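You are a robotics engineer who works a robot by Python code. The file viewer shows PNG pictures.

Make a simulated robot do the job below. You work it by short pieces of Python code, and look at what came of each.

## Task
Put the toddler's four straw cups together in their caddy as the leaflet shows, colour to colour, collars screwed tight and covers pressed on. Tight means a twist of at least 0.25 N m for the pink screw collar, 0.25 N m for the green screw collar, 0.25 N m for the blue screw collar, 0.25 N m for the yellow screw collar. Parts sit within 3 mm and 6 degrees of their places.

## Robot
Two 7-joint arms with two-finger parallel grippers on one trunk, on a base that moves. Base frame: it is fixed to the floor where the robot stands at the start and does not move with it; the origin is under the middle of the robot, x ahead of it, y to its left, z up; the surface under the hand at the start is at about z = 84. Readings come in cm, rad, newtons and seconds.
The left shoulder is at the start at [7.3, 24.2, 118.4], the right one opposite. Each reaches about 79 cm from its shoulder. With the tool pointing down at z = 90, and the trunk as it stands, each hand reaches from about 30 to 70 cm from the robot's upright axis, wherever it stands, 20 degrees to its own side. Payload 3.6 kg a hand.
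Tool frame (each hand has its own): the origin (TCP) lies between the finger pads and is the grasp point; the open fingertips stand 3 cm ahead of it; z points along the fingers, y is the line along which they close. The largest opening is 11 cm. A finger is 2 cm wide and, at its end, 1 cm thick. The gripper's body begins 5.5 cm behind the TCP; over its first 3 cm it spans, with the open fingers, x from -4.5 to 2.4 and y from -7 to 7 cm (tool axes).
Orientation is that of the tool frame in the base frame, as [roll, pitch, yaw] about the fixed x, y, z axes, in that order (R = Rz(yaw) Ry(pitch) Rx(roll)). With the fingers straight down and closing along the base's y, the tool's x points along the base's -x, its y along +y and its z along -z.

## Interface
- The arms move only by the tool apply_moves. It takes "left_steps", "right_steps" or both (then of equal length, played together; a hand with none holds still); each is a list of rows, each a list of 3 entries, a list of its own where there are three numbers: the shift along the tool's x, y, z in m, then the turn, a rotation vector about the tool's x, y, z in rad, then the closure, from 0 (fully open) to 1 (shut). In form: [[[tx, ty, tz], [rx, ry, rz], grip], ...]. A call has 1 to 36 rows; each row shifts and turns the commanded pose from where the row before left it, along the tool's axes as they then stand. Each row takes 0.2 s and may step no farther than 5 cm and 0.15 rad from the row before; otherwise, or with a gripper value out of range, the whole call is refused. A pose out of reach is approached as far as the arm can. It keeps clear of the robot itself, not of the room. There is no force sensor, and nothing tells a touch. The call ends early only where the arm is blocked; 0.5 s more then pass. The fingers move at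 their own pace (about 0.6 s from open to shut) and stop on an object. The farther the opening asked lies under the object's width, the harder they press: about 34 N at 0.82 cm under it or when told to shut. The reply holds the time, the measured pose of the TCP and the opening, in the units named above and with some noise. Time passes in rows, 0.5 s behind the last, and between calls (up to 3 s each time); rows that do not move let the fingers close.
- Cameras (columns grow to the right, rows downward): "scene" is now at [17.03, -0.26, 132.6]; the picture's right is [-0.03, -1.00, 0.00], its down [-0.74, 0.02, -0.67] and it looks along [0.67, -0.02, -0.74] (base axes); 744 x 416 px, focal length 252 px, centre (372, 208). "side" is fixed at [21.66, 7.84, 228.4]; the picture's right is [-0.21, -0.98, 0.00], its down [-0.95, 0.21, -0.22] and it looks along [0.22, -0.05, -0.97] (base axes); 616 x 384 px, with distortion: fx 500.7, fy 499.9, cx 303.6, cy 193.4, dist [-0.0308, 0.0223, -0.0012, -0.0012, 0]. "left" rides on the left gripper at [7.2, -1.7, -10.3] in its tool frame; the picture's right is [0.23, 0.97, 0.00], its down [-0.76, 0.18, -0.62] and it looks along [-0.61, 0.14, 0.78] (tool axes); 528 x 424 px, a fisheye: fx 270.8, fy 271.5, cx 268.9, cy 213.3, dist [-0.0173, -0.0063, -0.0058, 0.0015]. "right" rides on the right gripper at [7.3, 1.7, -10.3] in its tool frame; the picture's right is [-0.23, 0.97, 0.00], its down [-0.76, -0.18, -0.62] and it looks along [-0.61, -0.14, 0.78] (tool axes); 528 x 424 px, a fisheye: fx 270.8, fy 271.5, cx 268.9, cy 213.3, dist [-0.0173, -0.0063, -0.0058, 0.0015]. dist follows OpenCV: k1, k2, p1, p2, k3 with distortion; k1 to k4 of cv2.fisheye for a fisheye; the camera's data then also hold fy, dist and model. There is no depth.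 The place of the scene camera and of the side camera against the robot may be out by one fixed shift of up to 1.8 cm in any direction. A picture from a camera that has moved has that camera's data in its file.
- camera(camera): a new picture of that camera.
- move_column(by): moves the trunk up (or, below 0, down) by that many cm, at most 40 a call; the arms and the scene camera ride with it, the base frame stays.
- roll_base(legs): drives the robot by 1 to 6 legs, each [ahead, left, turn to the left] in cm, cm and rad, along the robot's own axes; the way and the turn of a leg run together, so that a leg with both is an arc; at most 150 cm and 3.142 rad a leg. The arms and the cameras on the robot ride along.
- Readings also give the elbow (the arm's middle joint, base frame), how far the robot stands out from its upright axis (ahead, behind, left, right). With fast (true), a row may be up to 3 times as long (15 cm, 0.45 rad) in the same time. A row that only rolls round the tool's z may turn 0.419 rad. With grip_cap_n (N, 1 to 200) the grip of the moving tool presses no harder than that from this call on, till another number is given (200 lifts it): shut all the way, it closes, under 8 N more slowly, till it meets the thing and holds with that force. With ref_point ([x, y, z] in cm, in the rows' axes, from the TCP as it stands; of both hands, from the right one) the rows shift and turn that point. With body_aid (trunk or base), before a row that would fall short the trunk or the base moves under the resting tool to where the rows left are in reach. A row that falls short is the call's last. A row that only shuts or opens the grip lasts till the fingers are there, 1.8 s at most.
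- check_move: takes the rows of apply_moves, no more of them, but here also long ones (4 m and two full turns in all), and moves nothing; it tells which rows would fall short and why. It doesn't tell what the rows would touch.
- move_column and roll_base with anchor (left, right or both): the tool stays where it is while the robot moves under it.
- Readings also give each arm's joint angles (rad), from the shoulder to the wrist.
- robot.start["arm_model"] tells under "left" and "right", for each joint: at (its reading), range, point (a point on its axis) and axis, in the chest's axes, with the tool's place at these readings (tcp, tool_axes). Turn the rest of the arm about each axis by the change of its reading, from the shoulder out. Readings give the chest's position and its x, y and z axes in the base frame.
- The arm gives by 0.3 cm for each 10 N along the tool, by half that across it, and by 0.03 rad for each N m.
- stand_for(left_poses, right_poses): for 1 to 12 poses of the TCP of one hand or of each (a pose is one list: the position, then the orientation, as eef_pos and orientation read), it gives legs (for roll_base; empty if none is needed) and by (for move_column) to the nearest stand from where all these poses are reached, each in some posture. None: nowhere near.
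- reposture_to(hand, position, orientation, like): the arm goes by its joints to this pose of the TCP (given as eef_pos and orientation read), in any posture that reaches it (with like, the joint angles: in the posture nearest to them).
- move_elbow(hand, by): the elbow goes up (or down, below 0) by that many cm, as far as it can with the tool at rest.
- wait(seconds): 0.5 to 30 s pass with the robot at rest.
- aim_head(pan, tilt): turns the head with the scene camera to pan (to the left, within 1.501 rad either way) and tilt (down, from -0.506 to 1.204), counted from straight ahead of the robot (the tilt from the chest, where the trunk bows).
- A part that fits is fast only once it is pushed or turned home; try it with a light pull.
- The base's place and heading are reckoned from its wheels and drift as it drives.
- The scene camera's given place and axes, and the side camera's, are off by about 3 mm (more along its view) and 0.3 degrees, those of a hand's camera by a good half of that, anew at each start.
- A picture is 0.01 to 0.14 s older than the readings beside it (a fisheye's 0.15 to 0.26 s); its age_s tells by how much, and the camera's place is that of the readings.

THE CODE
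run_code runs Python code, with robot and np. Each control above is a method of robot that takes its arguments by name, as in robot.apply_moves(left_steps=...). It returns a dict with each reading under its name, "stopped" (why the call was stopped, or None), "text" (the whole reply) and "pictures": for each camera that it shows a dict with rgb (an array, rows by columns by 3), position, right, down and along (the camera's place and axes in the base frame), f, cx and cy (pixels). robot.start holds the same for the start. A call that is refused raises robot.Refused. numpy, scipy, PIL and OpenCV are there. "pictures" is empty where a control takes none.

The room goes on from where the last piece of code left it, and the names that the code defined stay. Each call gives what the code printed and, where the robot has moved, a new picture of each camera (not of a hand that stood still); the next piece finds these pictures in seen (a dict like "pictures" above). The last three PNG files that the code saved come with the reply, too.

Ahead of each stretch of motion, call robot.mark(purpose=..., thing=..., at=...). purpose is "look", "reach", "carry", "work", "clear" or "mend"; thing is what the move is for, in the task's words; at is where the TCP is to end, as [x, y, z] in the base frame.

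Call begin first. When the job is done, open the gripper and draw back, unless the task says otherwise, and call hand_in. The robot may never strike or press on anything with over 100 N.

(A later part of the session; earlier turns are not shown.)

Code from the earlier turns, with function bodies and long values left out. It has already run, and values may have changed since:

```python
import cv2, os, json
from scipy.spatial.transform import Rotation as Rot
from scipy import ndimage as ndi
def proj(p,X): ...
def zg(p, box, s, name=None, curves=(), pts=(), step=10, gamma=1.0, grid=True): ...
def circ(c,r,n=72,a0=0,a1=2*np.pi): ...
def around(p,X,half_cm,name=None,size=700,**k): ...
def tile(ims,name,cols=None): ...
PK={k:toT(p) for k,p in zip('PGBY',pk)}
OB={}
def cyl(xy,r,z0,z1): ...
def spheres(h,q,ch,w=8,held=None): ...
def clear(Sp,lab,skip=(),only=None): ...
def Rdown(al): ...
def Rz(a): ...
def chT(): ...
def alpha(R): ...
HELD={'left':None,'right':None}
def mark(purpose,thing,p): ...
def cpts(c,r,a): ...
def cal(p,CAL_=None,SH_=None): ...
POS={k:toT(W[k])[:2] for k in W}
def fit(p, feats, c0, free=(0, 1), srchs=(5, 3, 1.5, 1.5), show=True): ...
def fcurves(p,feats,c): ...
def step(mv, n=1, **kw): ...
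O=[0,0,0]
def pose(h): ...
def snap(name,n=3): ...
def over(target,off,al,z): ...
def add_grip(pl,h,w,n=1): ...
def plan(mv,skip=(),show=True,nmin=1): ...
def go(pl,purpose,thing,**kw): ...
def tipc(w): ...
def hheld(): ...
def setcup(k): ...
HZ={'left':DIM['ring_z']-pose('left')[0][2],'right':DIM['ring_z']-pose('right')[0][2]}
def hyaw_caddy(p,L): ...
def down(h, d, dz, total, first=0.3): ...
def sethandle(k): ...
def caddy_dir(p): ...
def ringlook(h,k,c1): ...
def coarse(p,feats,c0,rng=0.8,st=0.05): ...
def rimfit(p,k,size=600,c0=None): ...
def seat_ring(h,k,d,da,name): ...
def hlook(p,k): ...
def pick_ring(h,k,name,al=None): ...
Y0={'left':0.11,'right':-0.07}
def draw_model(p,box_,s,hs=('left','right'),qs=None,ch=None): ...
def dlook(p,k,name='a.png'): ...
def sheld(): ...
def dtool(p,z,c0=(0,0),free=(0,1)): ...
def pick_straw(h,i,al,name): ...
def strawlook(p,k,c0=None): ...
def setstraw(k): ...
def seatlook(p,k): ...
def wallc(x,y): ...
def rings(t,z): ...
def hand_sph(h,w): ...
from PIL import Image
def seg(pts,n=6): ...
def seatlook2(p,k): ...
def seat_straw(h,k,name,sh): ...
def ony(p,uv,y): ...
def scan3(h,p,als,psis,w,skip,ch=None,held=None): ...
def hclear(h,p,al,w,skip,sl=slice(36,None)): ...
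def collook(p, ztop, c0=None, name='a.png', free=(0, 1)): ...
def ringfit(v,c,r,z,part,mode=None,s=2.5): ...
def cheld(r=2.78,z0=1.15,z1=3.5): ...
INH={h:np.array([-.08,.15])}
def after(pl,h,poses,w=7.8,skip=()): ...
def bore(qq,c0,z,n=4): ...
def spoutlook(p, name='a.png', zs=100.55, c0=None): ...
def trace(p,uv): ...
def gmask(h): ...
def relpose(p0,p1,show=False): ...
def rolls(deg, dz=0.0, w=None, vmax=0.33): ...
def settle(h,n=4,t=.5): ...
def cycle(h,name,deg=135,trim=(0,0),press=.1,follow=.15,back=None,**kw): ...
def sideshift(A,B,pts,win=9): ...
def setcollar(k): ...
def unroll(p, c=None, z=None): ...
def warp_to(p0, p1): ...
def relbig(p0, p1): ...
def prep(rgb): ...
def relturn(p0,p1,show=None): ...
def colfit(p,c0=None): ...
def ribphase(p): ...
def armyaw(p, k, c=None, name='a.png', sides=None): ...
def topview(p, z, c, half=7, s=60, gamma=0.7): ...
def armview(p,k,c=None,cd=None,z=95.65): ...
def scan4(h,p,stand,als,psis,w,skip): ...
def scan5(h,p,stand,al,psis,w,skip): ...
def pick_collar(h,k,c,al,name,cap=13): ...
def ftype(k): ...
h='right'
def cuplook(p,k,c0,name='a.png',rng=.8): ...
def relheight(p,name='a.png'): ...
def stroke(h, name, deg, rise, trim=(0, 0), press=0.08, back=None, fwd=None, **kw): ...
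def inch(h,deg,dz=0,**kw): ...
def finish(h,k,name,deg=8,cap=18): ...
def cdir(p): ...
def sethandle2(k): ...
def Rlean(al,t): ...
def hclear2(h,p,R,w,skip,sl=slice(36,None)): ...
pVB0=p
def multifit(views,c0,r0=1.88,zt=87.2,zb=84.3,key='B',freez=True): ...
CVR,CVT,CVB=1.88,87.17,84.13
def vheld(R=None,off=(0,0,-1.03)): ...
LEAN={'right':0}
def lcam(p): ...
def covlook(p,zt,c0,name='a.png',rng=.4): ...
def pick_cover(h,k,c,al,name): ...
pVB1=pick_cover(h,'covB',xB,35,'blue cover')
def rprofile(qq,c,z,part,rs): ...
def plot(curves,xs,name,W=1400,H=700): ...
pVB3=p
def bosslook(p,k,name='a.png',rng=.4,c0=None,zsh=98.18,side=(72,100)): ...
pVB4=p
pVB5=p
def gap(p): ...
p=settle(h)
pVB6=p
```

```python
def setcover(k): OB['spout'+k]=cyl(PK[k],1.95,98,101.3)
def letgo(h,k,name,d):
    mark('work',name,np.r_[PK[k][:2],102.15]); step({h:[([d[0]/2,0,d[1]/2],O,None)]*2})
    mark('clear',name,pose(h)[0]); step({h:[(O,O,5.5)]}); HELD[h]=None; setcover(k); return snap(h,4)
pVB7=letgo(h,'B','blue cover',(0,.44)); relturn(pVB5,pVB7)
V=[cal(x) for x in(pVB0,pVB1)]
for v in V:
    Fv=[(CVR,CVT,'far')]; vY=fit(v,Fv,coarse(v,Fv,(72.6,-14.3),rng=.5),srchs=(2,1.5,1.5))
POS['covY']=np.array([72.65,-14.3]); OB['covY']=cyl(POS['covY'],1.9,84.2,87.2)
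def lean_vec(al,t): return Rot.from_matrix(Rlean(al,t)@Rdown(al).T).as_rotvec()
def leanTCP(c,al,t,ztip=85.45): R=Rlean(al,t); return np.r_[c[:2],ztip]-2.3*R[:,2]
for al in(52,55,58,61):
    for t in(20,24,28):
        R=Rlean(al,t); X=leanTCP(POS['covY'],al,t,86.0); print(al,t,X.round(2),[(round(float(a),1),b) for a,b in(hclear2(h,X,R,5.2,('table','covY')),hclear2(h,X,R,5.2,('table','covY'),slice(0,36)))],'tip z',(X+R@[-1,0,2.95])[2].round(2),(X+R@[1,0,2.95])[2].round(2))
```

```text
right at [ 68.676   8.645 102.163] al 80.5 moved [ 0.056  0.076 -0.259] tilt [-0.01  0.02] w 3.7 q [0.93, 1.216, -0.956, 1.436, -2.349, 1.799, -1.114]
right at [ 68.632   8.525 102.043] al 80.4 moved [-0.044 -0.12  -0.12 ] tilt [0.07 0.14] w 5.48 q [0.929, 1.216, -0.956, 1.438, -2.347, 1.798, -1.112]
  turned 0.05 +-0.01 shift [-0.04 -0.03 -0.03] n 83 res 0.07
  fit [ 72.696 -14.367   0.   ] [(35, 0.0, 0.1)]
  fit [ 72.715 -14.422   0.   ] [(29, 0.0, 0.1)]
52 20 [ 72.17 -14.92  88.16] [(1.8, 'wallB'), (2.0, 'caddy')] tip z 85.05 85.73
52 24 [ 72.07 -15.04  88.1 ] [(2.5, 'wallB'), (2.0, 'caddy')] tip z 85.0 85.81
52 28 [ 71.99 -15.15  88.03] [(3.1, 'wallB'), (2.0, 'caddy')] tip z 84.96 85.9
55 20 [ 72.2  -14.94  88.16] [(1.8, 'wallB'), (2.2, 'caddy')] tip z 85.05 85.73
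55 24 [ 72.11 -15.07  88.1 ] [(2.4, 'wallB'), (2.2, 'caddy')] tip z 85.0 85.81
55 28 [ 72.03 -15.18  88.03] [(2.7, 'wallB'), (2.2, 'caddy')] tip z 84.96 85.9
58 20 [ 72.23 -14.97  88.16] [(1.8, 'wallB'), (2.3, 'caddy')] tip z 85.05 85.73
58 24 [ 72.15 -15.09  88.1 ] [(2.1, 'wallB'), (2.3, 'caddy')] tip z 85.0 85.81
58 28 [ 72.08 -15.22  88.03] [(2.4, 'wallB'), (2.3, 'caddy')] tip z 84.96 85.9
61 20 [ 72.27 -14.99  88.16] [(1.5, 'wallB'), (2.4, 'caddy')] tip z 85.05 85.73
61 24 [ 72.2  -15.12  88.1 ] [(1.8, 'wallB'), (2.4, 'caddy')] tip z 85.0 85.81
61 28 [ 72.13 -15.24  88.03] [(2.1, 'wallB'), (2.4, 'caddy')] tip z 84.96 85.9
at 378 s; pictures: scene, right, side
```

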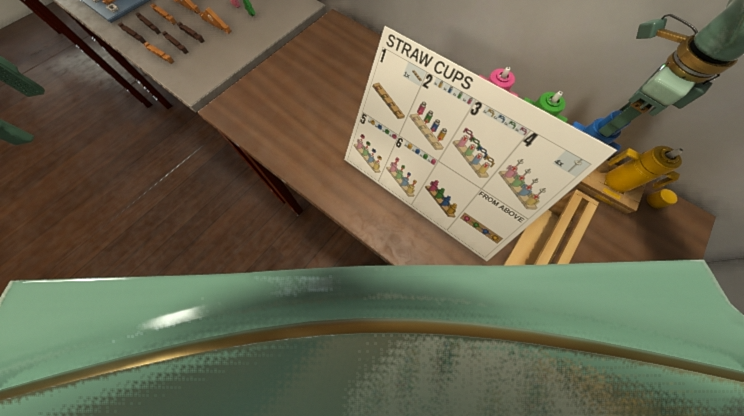

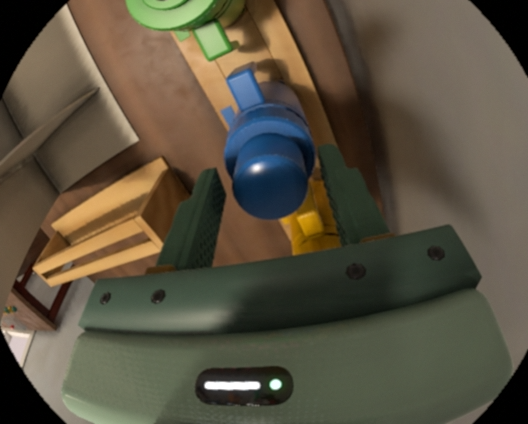

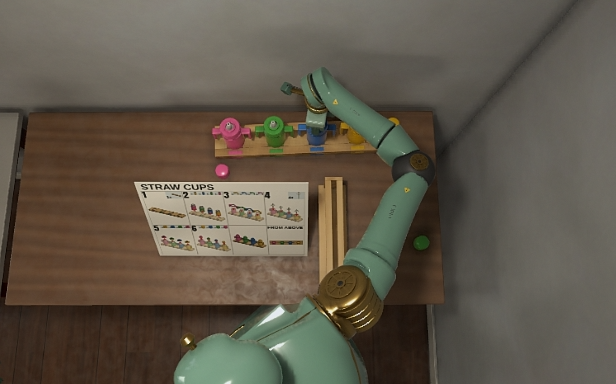

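```python
AL,TL=53,25; R=Rlean(AL,TL); lv=lean_vec(AL,TL); cY_=np.array([72.68,-14.37]); POS['covY']=cY_; OB['covY']=cyl(cY_,1.9,84.2,87.2)
Xg=np.r_[over(cY_,(0,Y0[h]),AL,0)[:2],86.3]-1.95*R[:,2]; Xh=Xg-5.2*R[:,2]; p0=pose(h)[0]; print(Xg,Xh)
pl=plan({h:dict(w=[([p0[0],p0[1],108.5],80,2.5,.9),([67.5,-9,108],62,4,1,lv*.7),(list(Xg-13*R[:,2]),AL,3,1,lv),(list(Xh),AL,0,.7,lv)])})
after(pl,h,[(Xh+(Xg-Xh)*f,R) for f in(.25,.5,.75,1)],5.5,('covY',))
print(robot.check_move(right_steps=pl[h]['rows']+[[[0,0,.026],[0,0,0],pl[h]['g']]]*2)['text'])
for (ps,R_),q_ in zip(pl[h]['poses'],pl[h]['qs']):
    S=spheres(h,q_,chT(),5.5); print(ps.round(1),clear(*S,only=('finger',)),clear(*S,only=('hand','cam')),clear(*S,only=('upper','fore','wrist')),q_.round(1))
```

```text
[ 72.128 -14.986  88.067] [ 70.806 -16.741  92.78 ]
  right 14 rows (halves): upper: wallB 5.9@3 | hand: wallB 3.7@3 | finger: spoutB 0.7@2, neckB 0.9@1, covY 3.2@28
   q end [ 0.88  1.5  -1.73  0.9  -0.58  0.85 -1.69] margin j5 0.49 sw [96, 98, 83, 65, 55, 45, 42, 41] miss 0.00
  arm to arm 39.1 | check: every row is in reach
  then [ 0.79  1.29 -1.72  0.65 -0.45  0.89 -1.8 ] margin j4 0.61 sw 38 upper:  | hand: wallB 2.6@4, hY 2.9@4, cupY 5.6@4 | finger: table 0.9@4, caddy 1.9@4, hY 3.3@4
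every row is in reach
[ 68.6   8.5 103. ] (0.73, 'spoutB', 'finger') (3.66, 'wallB', 'hand') (5.93, 'wallB', 'fore') [ 0.9  1.2 -1.   1.4 -2.4  1.8 -1.1]
[ 68.6   8.5 104.9] (1.17, 'spoutB', 'finger') (3.67, 'wallB', 'hand') (5.94, 'wallB', 'fore') [ 1.   1.2 -1.   1.5 -2.4  1.9 -1.1]
[ 68.6   8.  107.7] (3.58, 'spoutB', 'finger') (3.75, 'wallB', 'hand') (6.09, 'wallB', 'fore') [ 1.   1.3 -1.   1.5 -2.4  1.9 -1.2]
[ 68.3   4.  108.4] (4.57, 'spoutB', 'finger') (4.32, 'wallB', 'hand') (7.15, 'wallB', 'fore') [ 0.9  1.4 -0.9  1.6 -2.2  1.8 -1.1]
[ 68.1  -0.2 108.3] (5.23, 'spoutY', 'finger') (4.97, 'wallB', 'hand') (8.07, 'wallB', 'wrist') [ 0.8  1.6 -0.9  1.6 -2.   1.5 -1. ]
[ 67.8  -4.5 108.1] (5.07, 'spoutY', 'finger') (5.64, 'wallB', 'hand') (8.93, 'wallB', 'wrist') [ 0.8  1.7 -1.   1.6 -1.7  1.3 -1. ]
[ 67.7  -8.7 107.5] (5.24, 'spoutY', 'finger') (6.18, 'wallB', 'hand') (9.61, 'wallB', 'wrist') [ 0.8  1.8 -1.1  1.6 -1.5  1.1 -1. ]
[ 67.9 -12.3 105.4] (5.39, 'neckY', 'finger') (6.23, 'wallB', 'hand') (9.74, 'wallB', 'wrist') [ 0.8  1.8 -1.3  1.5 -1.3  1.  -1.2]
[ 68.3 -15.7 102.8] (5.74, 'hY', 'finger') (6.08, 'wallB', 'hand') (9.63, 'wallB', 'wrist') [ 0.9  1.8 -1.4  1.3 -1.1  0.9 -1.3]
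[ 68.9 -18.4  99.9] (6.14, 'hY', 'finger') (5.8, 'wallB', 'cam') (9.39, 'wallB', 'wrist') [ 0.9  1.7 -1.6  1.1 -0.8  0.9 -1.5]
[ 69.7 -18.2  96.8] (5.52, 'hY', 'finger') (5.02, 'wallB', 'cam') (8.66, 'wallB', 'wrist') [ 0.9  1.6 -1.7  1.  -0.7  0.9 -1.6]
[ 70.2 -17.5  94.8] (4.76, 'hY', 'finger') (4.46, 'wallB', 'cam') (8.09, 'wallB', 'wrist') [ 0.9  1.6 -1.7  1.  -0.6  0.9 -1.7]
[ 70.6 -17.   93.5] (3.92, 'covY', 'finger') (4.08, 'wallB', 'cam') (7.72, 'wallB', 'wrist') [ 0.9  1.5 -1.7  0.9 -0.6  0.8 -1.7]
[ 70.8 -16.7  92.8] (3.24, 'covY', 'finger') (3.89, 'wallB', 'cam') (7.53, 'wallB', 'wrist') [ 0.9  1.5 -1.7  0.9 -0.6  0.8 -1.7]
at 378 s; pictures: scene, side
```

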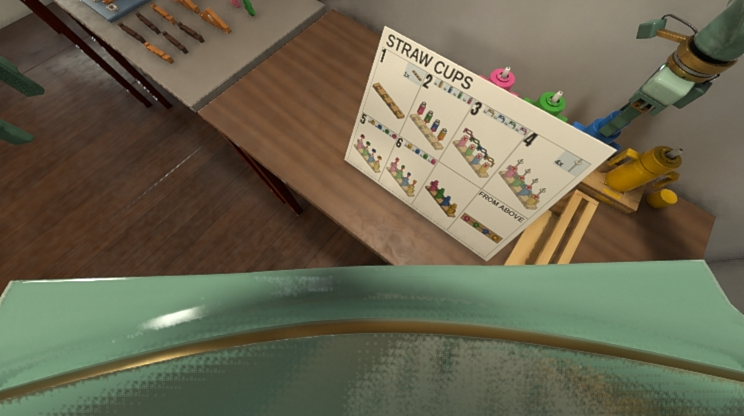

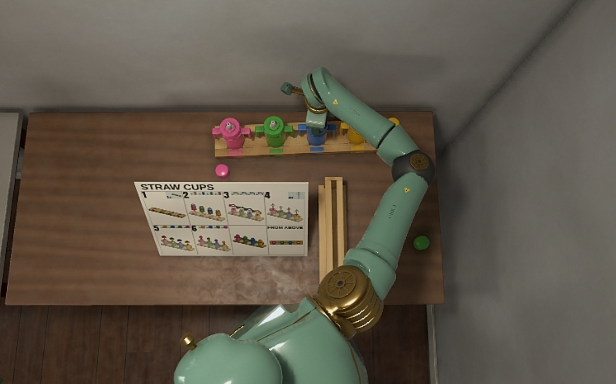

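```python
r=go(pl,'reach','yellow cover'); LEAN[h]=TL
p=settle(h); pVY0=p; q=cal(p); Fv=[(CVR,CVT,'all')]; vY=fit(q,Fv,coarse(q,Fv,cY_,rng=.6),srchs=(2,1.5,1.5))
around(q,vY+[0,0,86],4,'a.png',size=600,curves=[circ(vY+[0,0,CVT],CVR),circ(vY+[0,0,CVB],CVR)],grid=False,gamma=.7); print(q['position'])
```

```text
right at [ 70.664 -16.714  92.791] al 52.8 err [-0.142  0.027  0.01 ] [-0.12  0.06 -0.18] w 5.48 q [0.885, 1.527, -1.707, 0.946, -0.623, 0.84, -1.655] sw 43
  fit [ 72.701 -14.411   0.   ] [(40, -0.0, 0.2)]
[ 73.349 -15.923 105.216]
at 382 s; pictures: scene, right, side, a.png
```

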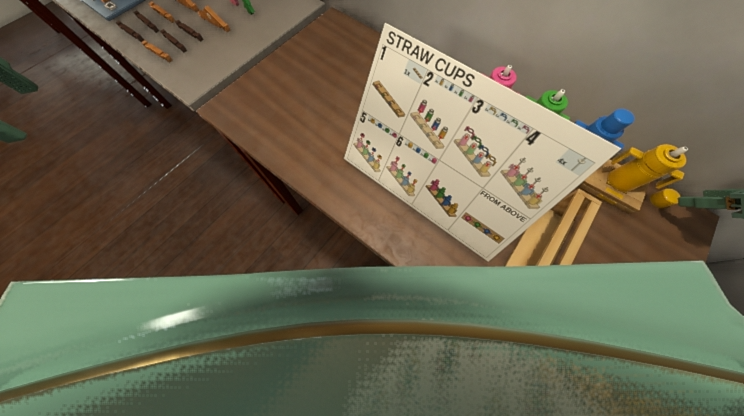

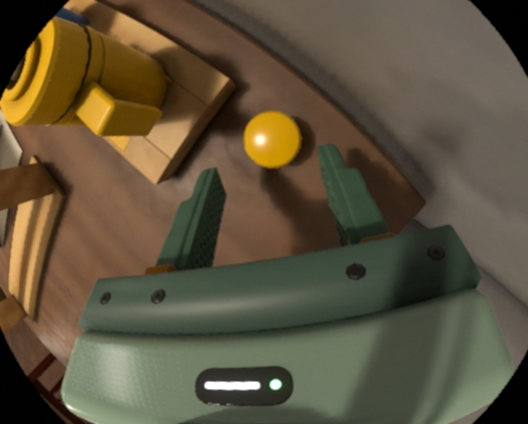

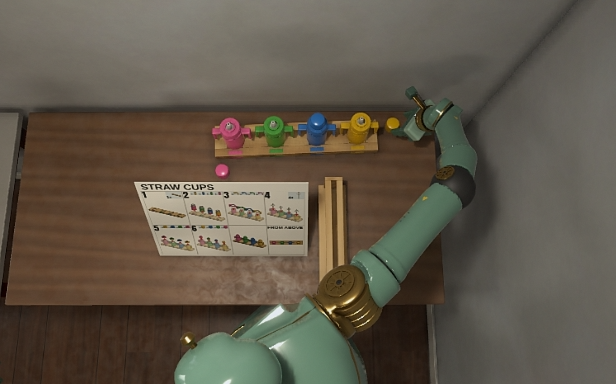

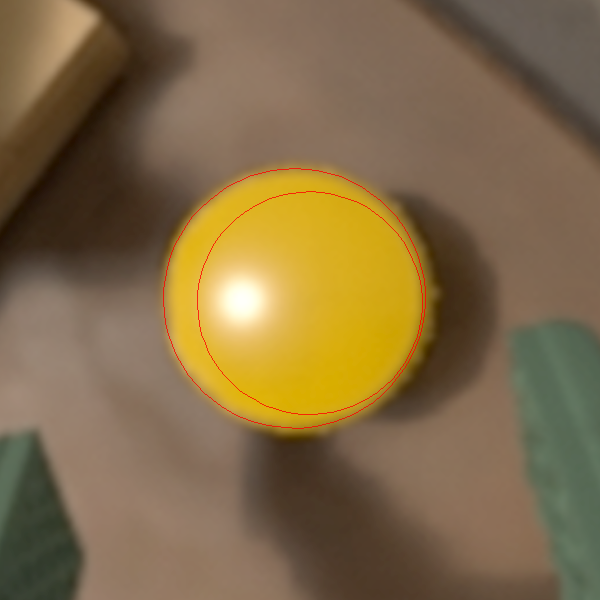

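```python
Xg=np.r_[over(vY,(0,Y0[h]),AL,0)[:2],86.3]-1.95*R[:,2]; del OB['covY']
pl=plan({h:dict(w=[(list(Xg-2.5*R[:,2]),AL,1,.55,lv),(list(Xg),AL,0,.45,lv)])},skip=('table',)); assert len(pl[h]['rows'])<9
go(pl,'reach','yellow cover'); step({h:[(O,O,0)]}); p=settle(h); pVY1=p; HZ[h]=CVT-.5*(Xg[2]+p['tool'][0][2])
def covlook(p,zt,c0,name='a.png',rng=.4):
    qq=lcam(p); F=[(CVR,zt,(125,235)),(CVR,zt-(CVT-CVB),(-40,40))] if not LEAN[p['name']] else [(CVR,zt,(-5,75)),(CVR,zt,(180,270))]
    c=fit(qq,F,coarse(qq,F,c0,rng=rng),srchs=(2,1.5,1.5))
    if name: around(qq,c+[0,0,zt-1],4,name,size=700,curves=fcurves(qq,F,c)+[circ(c+[0,0,zt-(CVT-CVB)],CVR)],grid=False,gamma=.7)
    return c[:2]
print(lcam(p)['position']); INH[h]=covlook(p,HZ[h],(.82,Y0[h])); HELD[h]=vheld(Rlean(0,TL),(INH[h][0],INH[h][1],HZ[h])); print(INH[h],HZ[h])
```

```text
right 5 rows (halves): upper:  | hand: wallB 2.5@10, hY 3.0@10, cupY 5.6@10 | finger: caddy 1.9@10, wallB 3.4@10, hY 3.4@10
   q end [ 0.8   1.33 -1.71  0.69 -0.49  0.88 -1.77] margin j4 0.66 sw [42, 41, 40, 39, 39, 39] miss 0.00
  arm to arm 39.1 | check: every row is in reach
right at [ 72.091 -14.932  88.139] al 52.8 err [-0.058  0.096  0.072] [-0.06  0.16 -0.18] w 5.48 q [0.798, 1.333, -1.695, 0.71, -0.504, 0.869, -1.751] sw 40
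right at [ 72.084 -14.987  88.114] al 52.8 moved [-0.007 -0.056 -0.025] tilt [ 19.75 -14.91] w 3.69 q [0.794, 1.33, -1.695, 0.703, -0.504, 0.873, -1.752]
[ 2.207 -1.698 12.439]
  fit [ 0.786 -0.02   0.   ] [(25, 0.2, 0.2), (36, 0.2, 0.4)]
[ 0.786 -0.02 ] -0.9211176025560519
at 385 s; pictures: scene, right, side, a.png
```

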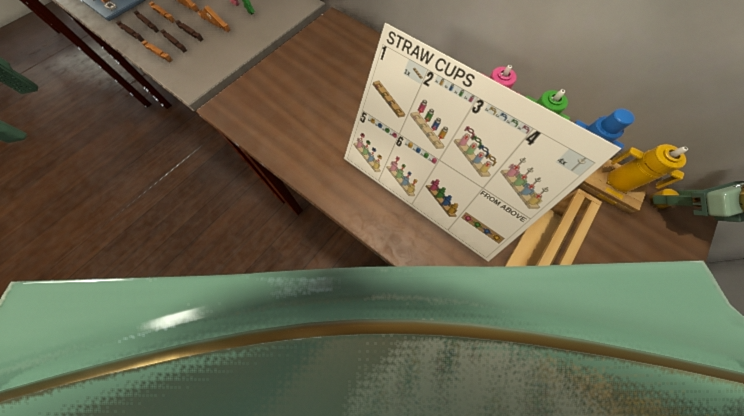

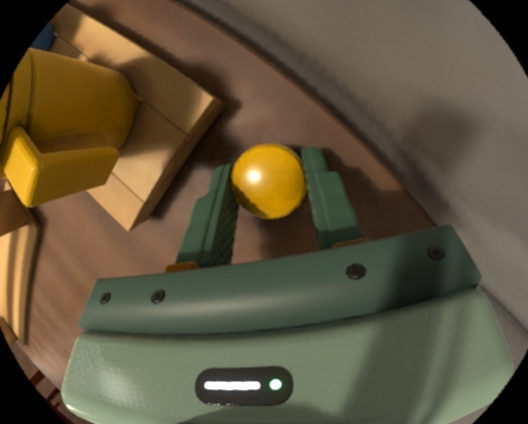

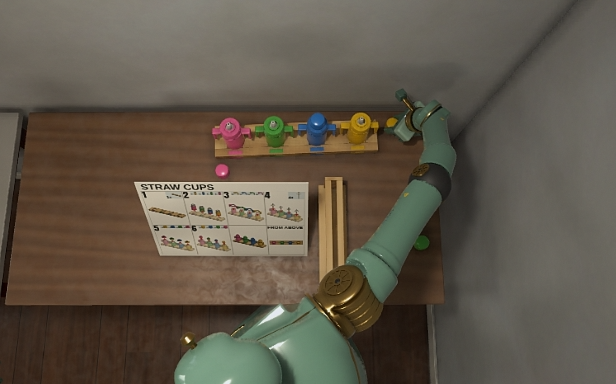

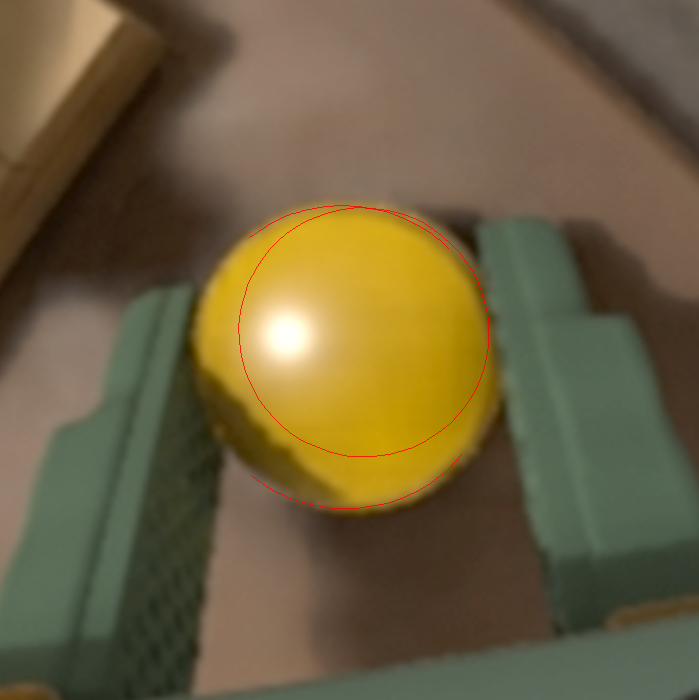

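```python
INH[h][1]=-.04; p0=pose(h)[0]; tg=np.array(over([68.95,-3.53],INH[h],AL,0)); ex=np.array([np.cos(np.radians(AL)),np.sin(np.radians(AL)),0]); st=tg-4.5*ex+[0,0,105.6]
pl=plan({h:dict(w=[(list(p0+[-.5,-.6,4]),AL,2,.7,lv),(list(p0+[-3.5,-1,14.5]),AL,4,1,lv),(list(st),AL,0,.7,lv)])},skip=('table',))
after(pl,h,[(st+(tg+[0,0,105.3]-st)*f,R) for f in(.5,1)]+[(tg+[0,0,102.1],R)],3.7,('spoutY',))
r=go(pl,'carry','yellow cover')
p=settle(h); pVY2=p; t=p['tool'][0]; qq=lcam(p); cu=((np.r_[PK['Y'][:2],0]-t)@Rz(np.radians(alpha(p['tool'][1]))))[:2]
sp=bore(qq,cu,100.62-t[2]); zs=98.18-t[2]; F=[(2.72,zs-.1,(0,351))]; cc=fit(qq,F,coarse(qq,F,sp,rng=.3),srchs=(2,1.5,1.5)); F2=[(1.03,zs+.5,'all')]; c2=fit(qq,F2,cc,srchs=(1.5,1.5))
print(cu,sp,cc,c2); around(qq,cc+[0,0,zs],5,'a.png',size=800,curves=fcurves(qq,F,cc)+fcurves(qq,F2,c2)+[circ(np.r_[sp,100.62-t[2]],.22)],grid=False,gamma=.8)
```

```text
right 10 rows (halves): upper:  | hand: wallB 2.6@1, hY 3.0@1, cupY 5.6@1 | finger: caddy 2.6@1, hY 3.5@6, neckY 4.1@15 | held: spoutY 2.4@20, neckY 2.7@17, caddy 3.2@1
   q end [ 0.91  1.9  -1.35  1.68 -1.31  0.83 -0.87] margin j2 0.67 sw [40, 44, 55, 59, 61, 61] miss 0.00
  arm to arm 39.1 | check: every row is in reach
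  then [ 0.86  1.73 -1.3   1.58 -1.4   0.8  -0.77] margin j2 0.73 sw 64 upper:  | hand:  | finger: neckY 0.4@3, cupY 3.4@3, hY 3.5@3 | held: neckY -0.6@3, cupY 2.4@3, hY 2.4@3
right at [ 65.76   -7.849 105.57 ] al 53.1 err [ 0.023 -0.121 -0.03 ] [ 0.3  -0.02  0.2 ] w 3.68 q [0.937, 1.901, -1.368, 1.677, -1.304, 0.838, -0.888] sw 62
  fit [ 5.498 -0.1    0.   ] [(30, -0.3, 0.4)]
  fit [ 5.429 -0.085  0.   ] [(28, 0.3, 0.3)]
[5.339 0.012] [ 5.419 -0.048] [ 5.498 -0.1    0.   ] [ 5.429 -0.085  0.   ]
at 388 s; pictures: scene, right, side, a.png
```

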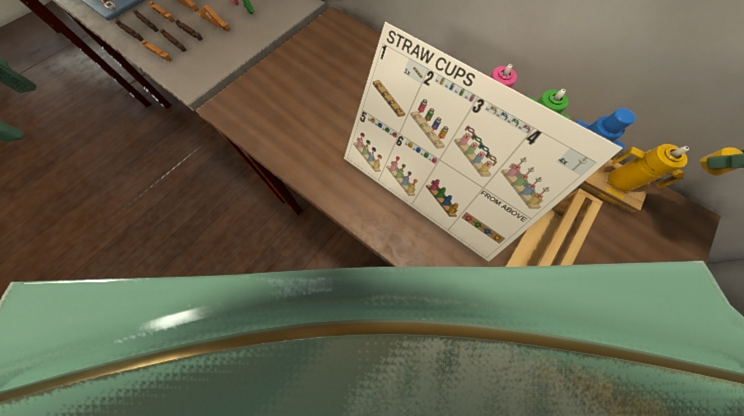

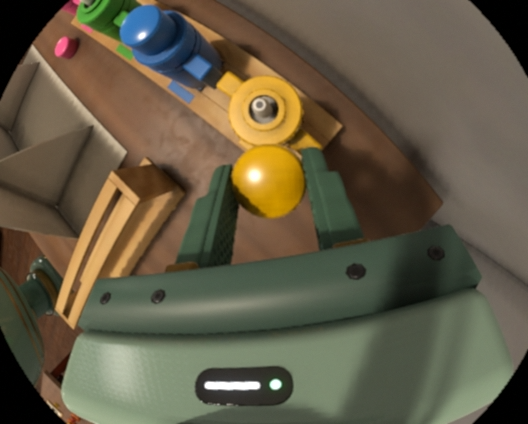

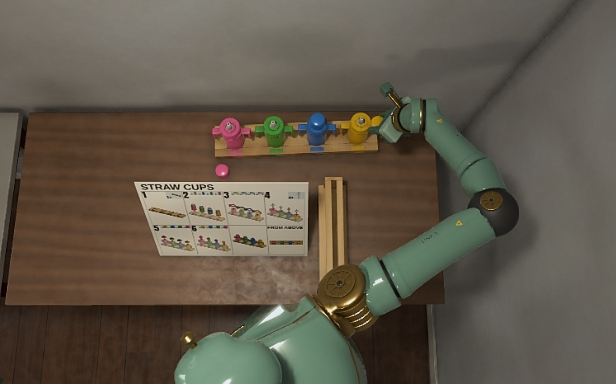

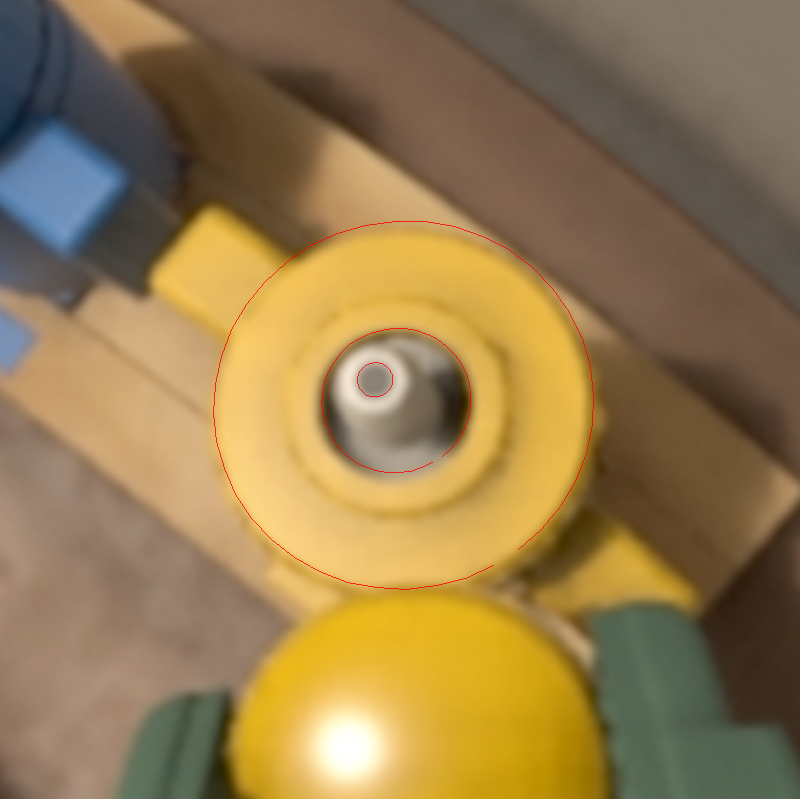

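```python
def lrows(L): return [((Rlean(0,LEAN[h]).T@np.array(d,float)).tolist(),O,None) for d in L]
mark('carry','yellow cover',[68.5,-4.2,103.1])
r=step({h:lrows([(1.2,-.02,-.1),(2.0,0,-.2),(1.2,0,-.25),(.23,0,-.7),(0,0,-.8),(0,0,-.45)])})
p=settle(h); pVY3=p; relturn(pVY2,pVY3)
def leanlook(p,zsh=98.18,name='a.png'):
    qq=lcam(p); t=p['tool'][0]; v=covlook(p,HZ[h],INH[h],None,.15); zs=zsh-t[2]
    cur=[circ(np.r_[v,HZ[h]],CVR),circ(np.r_[v,zs-.1],2.7),circ(np.r_[v,95.85-t[2]],2.87)]
    uv=proj(qq,np.array([np.r_[v,-2.]]))[0].astype(int); bx=(uv[0]-65,uv[1]-70,uv[0]+65,uv[1]+60)
    tile([zg(qq,bx,6,gamma=.9,grid=False),zg(qq,bx,6,curves=cur,gamma=.9,grid=False)],name,2); print('z %.2f'%t[2],'cover',v); return v
leanlook(p); t2=pVY2['tool'][0]
```

```text
right at [ 68.581  -4.162 103.114] al 53.1 moved [ 2.815  3.686 -2.469] tilt [ 20.35 -14.98] w 3.68 q [0.883, 1.752, -1.293, 1.592, -1.396, 0.833, -0.787]
  turned 0.21 +-0.10 shift [ 2.92  3.68 -2.04] n 30 res 0.13
  fit [ 0.805 -0.121  0.   ] [(38, 0.3, 0.3), (38, 0.3, 0.4)]
z 103.13 cover [ 0.805 -0.121]
at 390 s; pictures: scene, right, side, a.png
```

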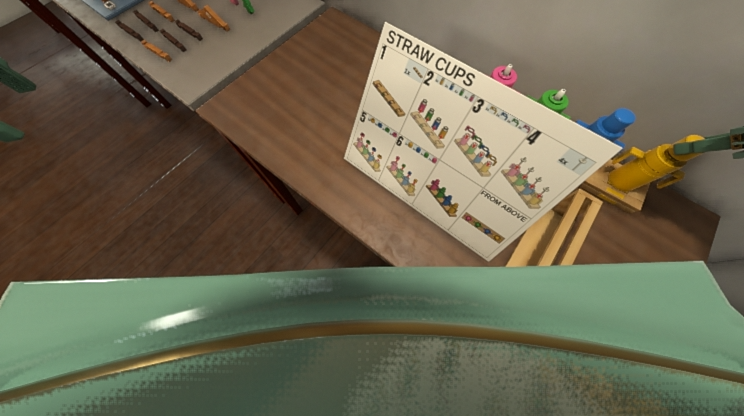

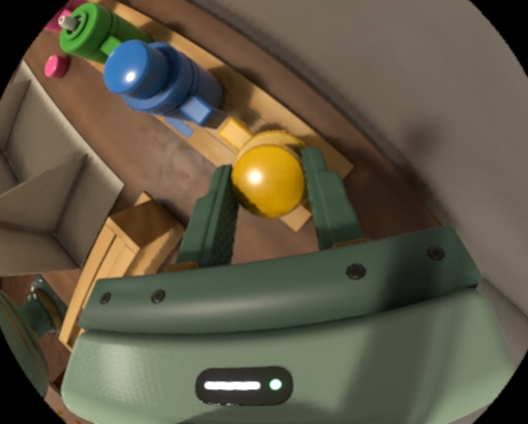

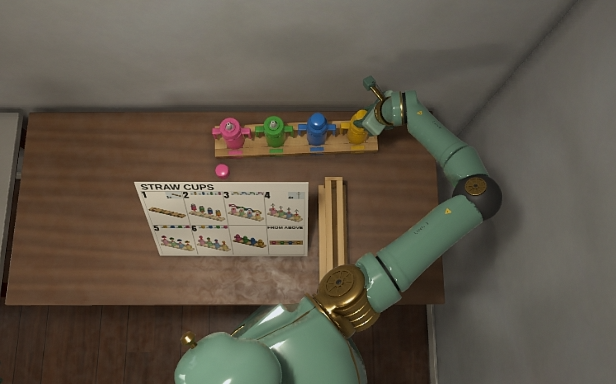

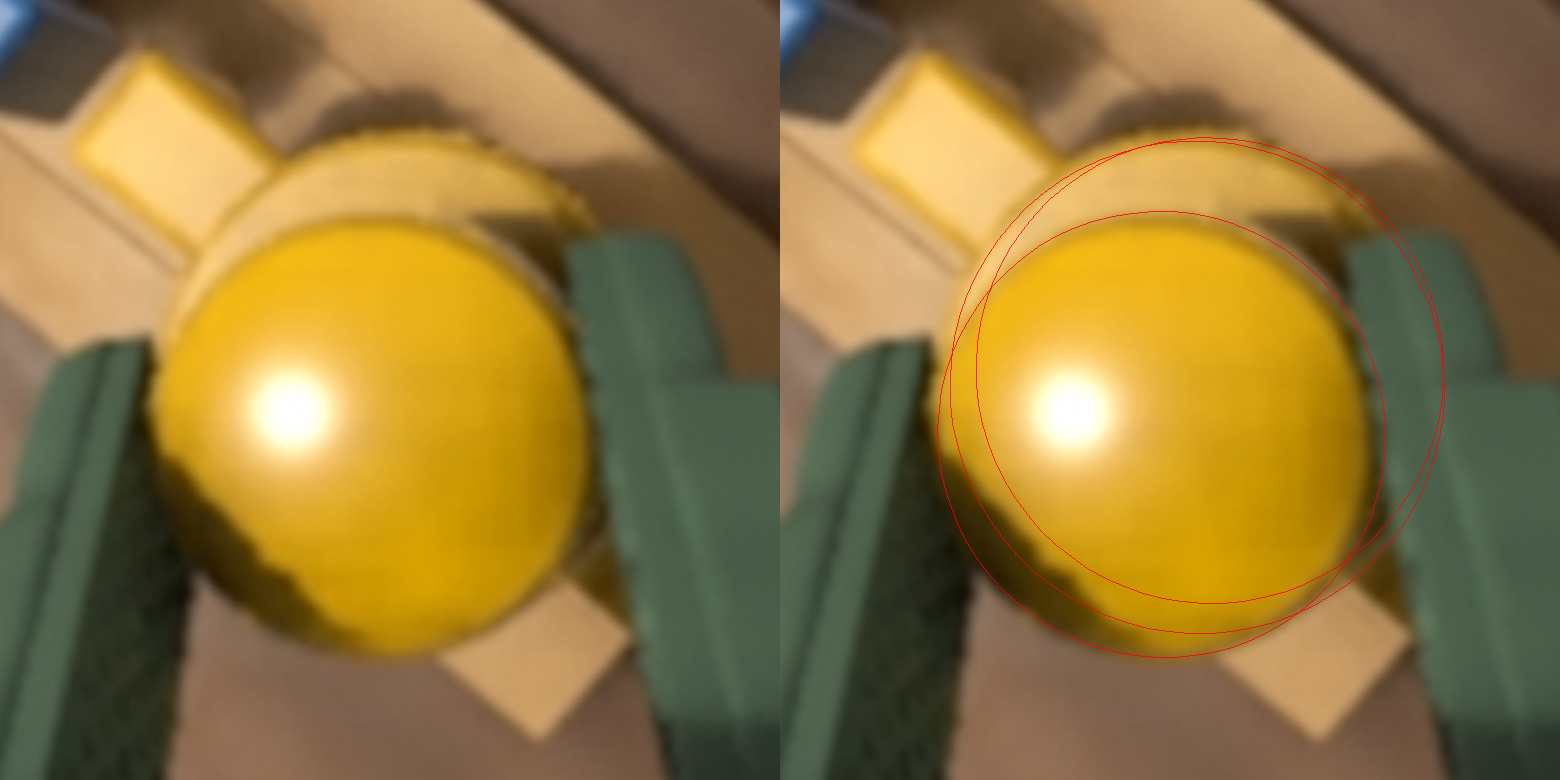

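```python
def prof_abs(qq,c,z,a0,a1,rs):
    a=np.radians(np.linspace(a0,a1,20)); f=qq['fl']; out=[]
    for r in rs:
        U=proj(qq,cpts(np.r_[c,z],r,a)); out.append([ndi.map_coordinates(f[...,j],[U[:,1],U[:,0]],order=1).mean() for j in range(3)])
    return np.array(out)
rs=np.arange(2.0,3.3,.01); q2,q3=lcam(pVY2),lcam(pVY3); C=[]
for a0 in(-20,20,60):
    A_=prof_abs(q2,(5.42,-.06),98.18-pVY2['tool'][0][2],a0-10,a0+10,rs)[:,2]; B_=prof_abs(q3,(.79,-.04),98.18-pVY3['tool'][0][2],a0-10,a0+10,rs)[:,2]
    C+=[('free %d'%a0,A_/A_[40]+len(C)*.3),('now %d'%a0,B_/B_[40]+len(C)*.3)]
plot(C,rs,'a.png')
# the handle's end as a second witness
for pp,c in((pVY2,(5.42,-.06)),(pVY3,(.79,-.04))):
    qq=lcam(pp); t=pp['tool'][0]; u=np.arange(-6.5,6.5,1/50); XX,YY=np.meshgrid(-u,-u,indexing='ij'); U=proj(qq,np.c_[c[0]+XX.ravel(),c[1]+YY.ravel(),np.full(XX.size,95.8-t[2])]).reshape(len(u),len(u),2).astype(np.float32)
    C.append(cv2.remap(pp['rgb'],U[...,0],U[...,1],cv2.INTER_CUBIC))
A_,B_=C[-2:]; sl=(slice(60,260),slice(90,290)); ga,gb=[cv2.GaussianBlur((x[...,0].astype(np.float32)-x[...,2])/(x.sum(2)+30.),(0,0),2).astype(np.float32) for x in(A_,B_)]
M=np.eye(2,3,dtype=np.float32); mk=np.zeros((200,200),np.uint8); mk[20:150,20:150]=255
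cv2.findTransformECC(ga[sl].copy(),gb[sl].copy(),M,cv2.MOTION_TRANSLATION,(3,100,1e-6),mk,1); print('handle offset (level x,y)',-M[1,2]/50,-M[0,2]/50)
Image.fromarray(np.concatenate([A_,B_],1)).save('b.png')
```

```text
handle offset (level x,y) 0.12039425 -0.026880346
at 390 s; pictures: a.png, b.png
```

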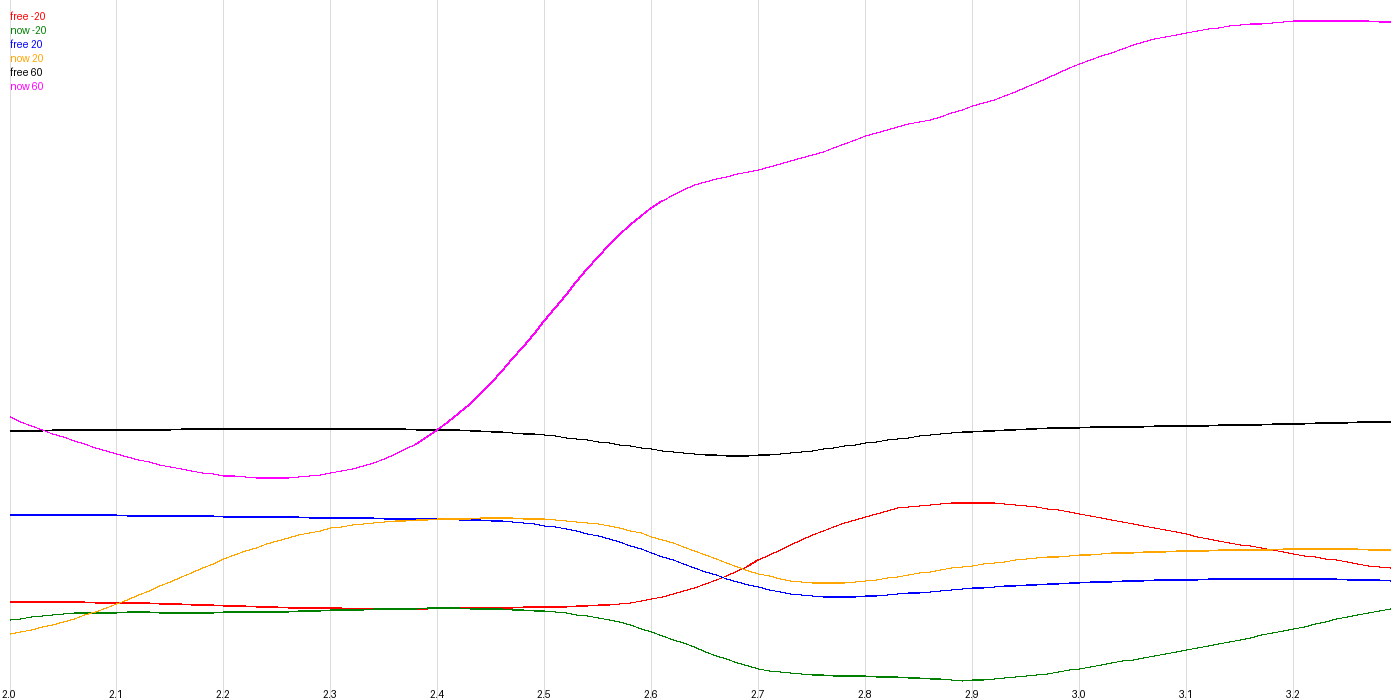

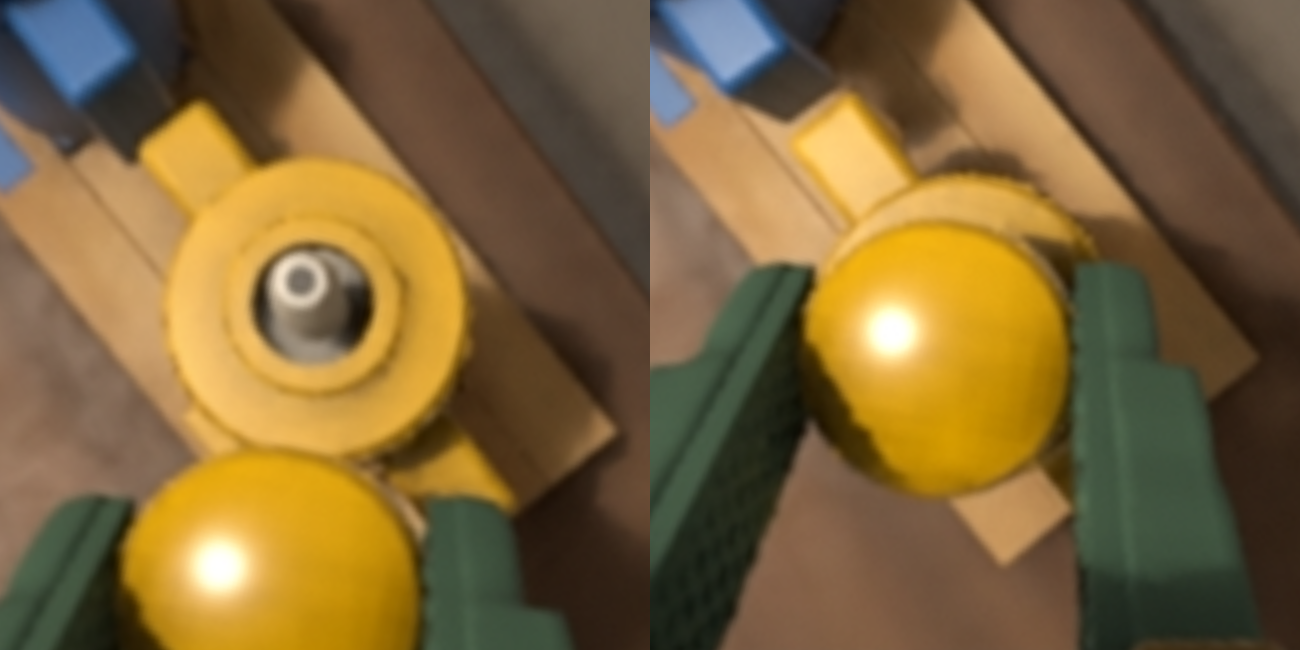

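```python
mark('work','yellow cover',[68.6,-4.15,102.15])
r=step({h:lrows([(.05,-.02,-.25),(0,0,-.33),(0,0,-.33),(.04,0,-.33)])})
p=settle(h); pVY4=p; relturn(pVY3,pVY4); leanlook(p)
```

```text
right at [ 68.556  -4.234 102.117] al 53.2 moved [-0.016 -0.052 -1.008] tilt [ 19.97 -14.92] w 3.68 q [0.871, 1.733, -1.304, 1.576, -1.396, 0.81, -0.784]
  turned 0.06 +-0.03 shift [ 0.08  0.08 -1.02] n 43 res 0.07
  fit [ 0.82  -0.054  0.   ] [(27, -0.1, 0.2), (35, -0.1, 0.2)]
z 102.11 cover [ 0.82  -0.054]
at 391 s; pictures: scene, right, side, a.png
```

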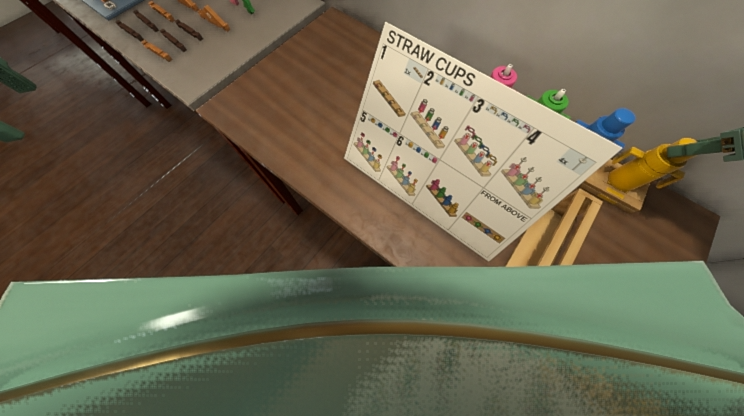

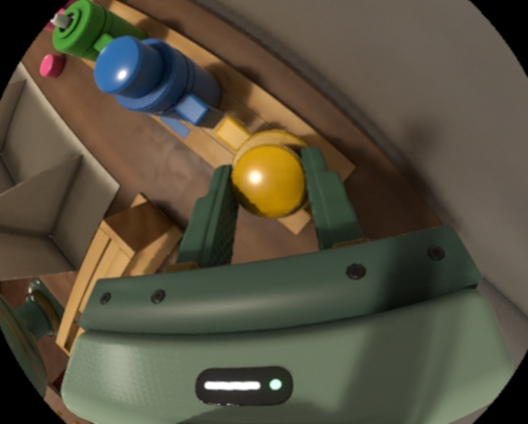

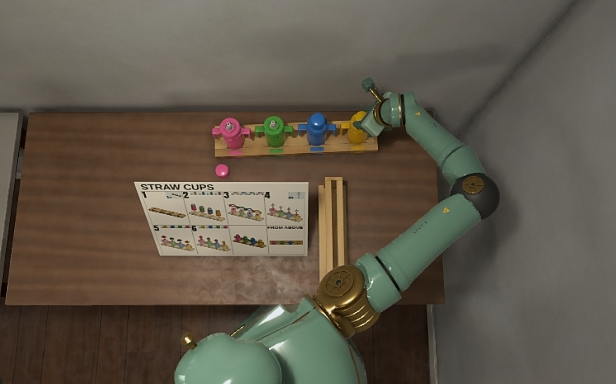

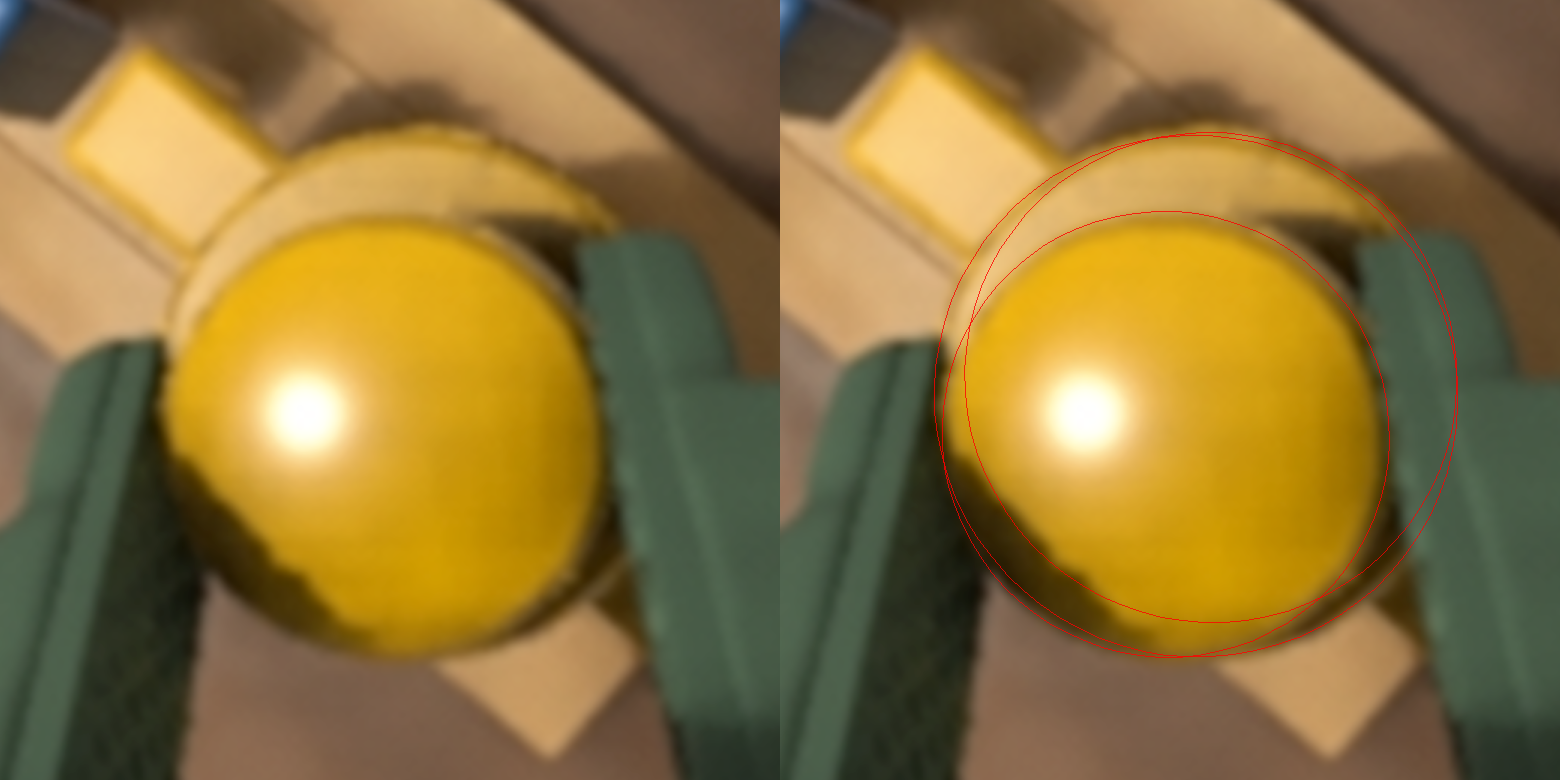

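```python
r=step({h:lrows([(.045,0,-.22),(.045,0,-.22)])}); pVY5=settle(h); relturn(pVY4,pVY5)
r=step({h:lrows([(-.08,0,.42),(-.05,0,.36),(0,0,.25)])}); pVY6=settle(h); relturn(pVY5,pVY6)
def patchshift(p0,p1,box):
    a,b=[cv2.GaussianBlur((x['rgb'][...,0].astype(np.float32)-x['rgb'][...,2])/(x['rgb'].sum(2)+30.),(0,0),.8).astype(np.float32)[box[1]:box[3],box[0]:box[2]].copy() for x in(p0,p1)]
    M=np.eye(2,3,dtype=np.float32); cv2.findTransformECC(a,b,M,cv2.MOTION_TRANSLATION,(3,100,1e-6),None,1); return M[:,2].round(2)
print('handle end px: descent',patchshift(pVY3,pVY4,(212,110,250,148)),'press',patchshift(pVY4,pVY5,(212,110,250,148)),'pull',patchshift(pVY5,pVY6,(212,110,250,148)))
print('blue cup px: descent',patchshift(pVY3,pVY4,(85,25,165,105)),'press',patchshift(pVY4,pVY5,(85,25,165,105)),'pull',patchshift(pVY5,pVY6,(85,25,165,105)))
leanlook(pVY6,zsh=pVY6['tool'][0][2]-3.96)
```

```text
right at [ 68.554  -4.217 102.146] al 53.2 moved [-0.006  0.005  0.04 ] tilt [ 20.03 -15.02] w 3.68 q [0.869, 1.731, -1.306, 1.576, -1.395, 0.805, -0.782]
  turned -0.00 +-0.01 shift [-0.06  0.    0.  ] n 43 res 0.04
right at [ 68.543  -4.117 102.474] al 53.3 moved [-0.004  0.044  0.378] tilt [ 19.96 -15.13] w 3.68 q [0.867, 1.742, -1.293, 1.592, -1.408, 0.812, -0.766]
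  turned 0.00 +-0.02 shift [0.02 0.06 0.36] n 39 res 0.05
handle end px: descent [-2.87 -0.58] press [0.01 0.24] pull [ 0.01 -0.01]
blue cup px: descent [-9.09 -2.7 ] press [ 0.27 -0.08] pull [3.11 1.03]
  fit [ 0.82 -0.06  0.  ] [(30, -0.1, 0.2), (36, -0.2, 0.2)]
z 102.56 cover [ 0.82 -0.06]
at 394 s; pictures: scene, right, side, a.png
```

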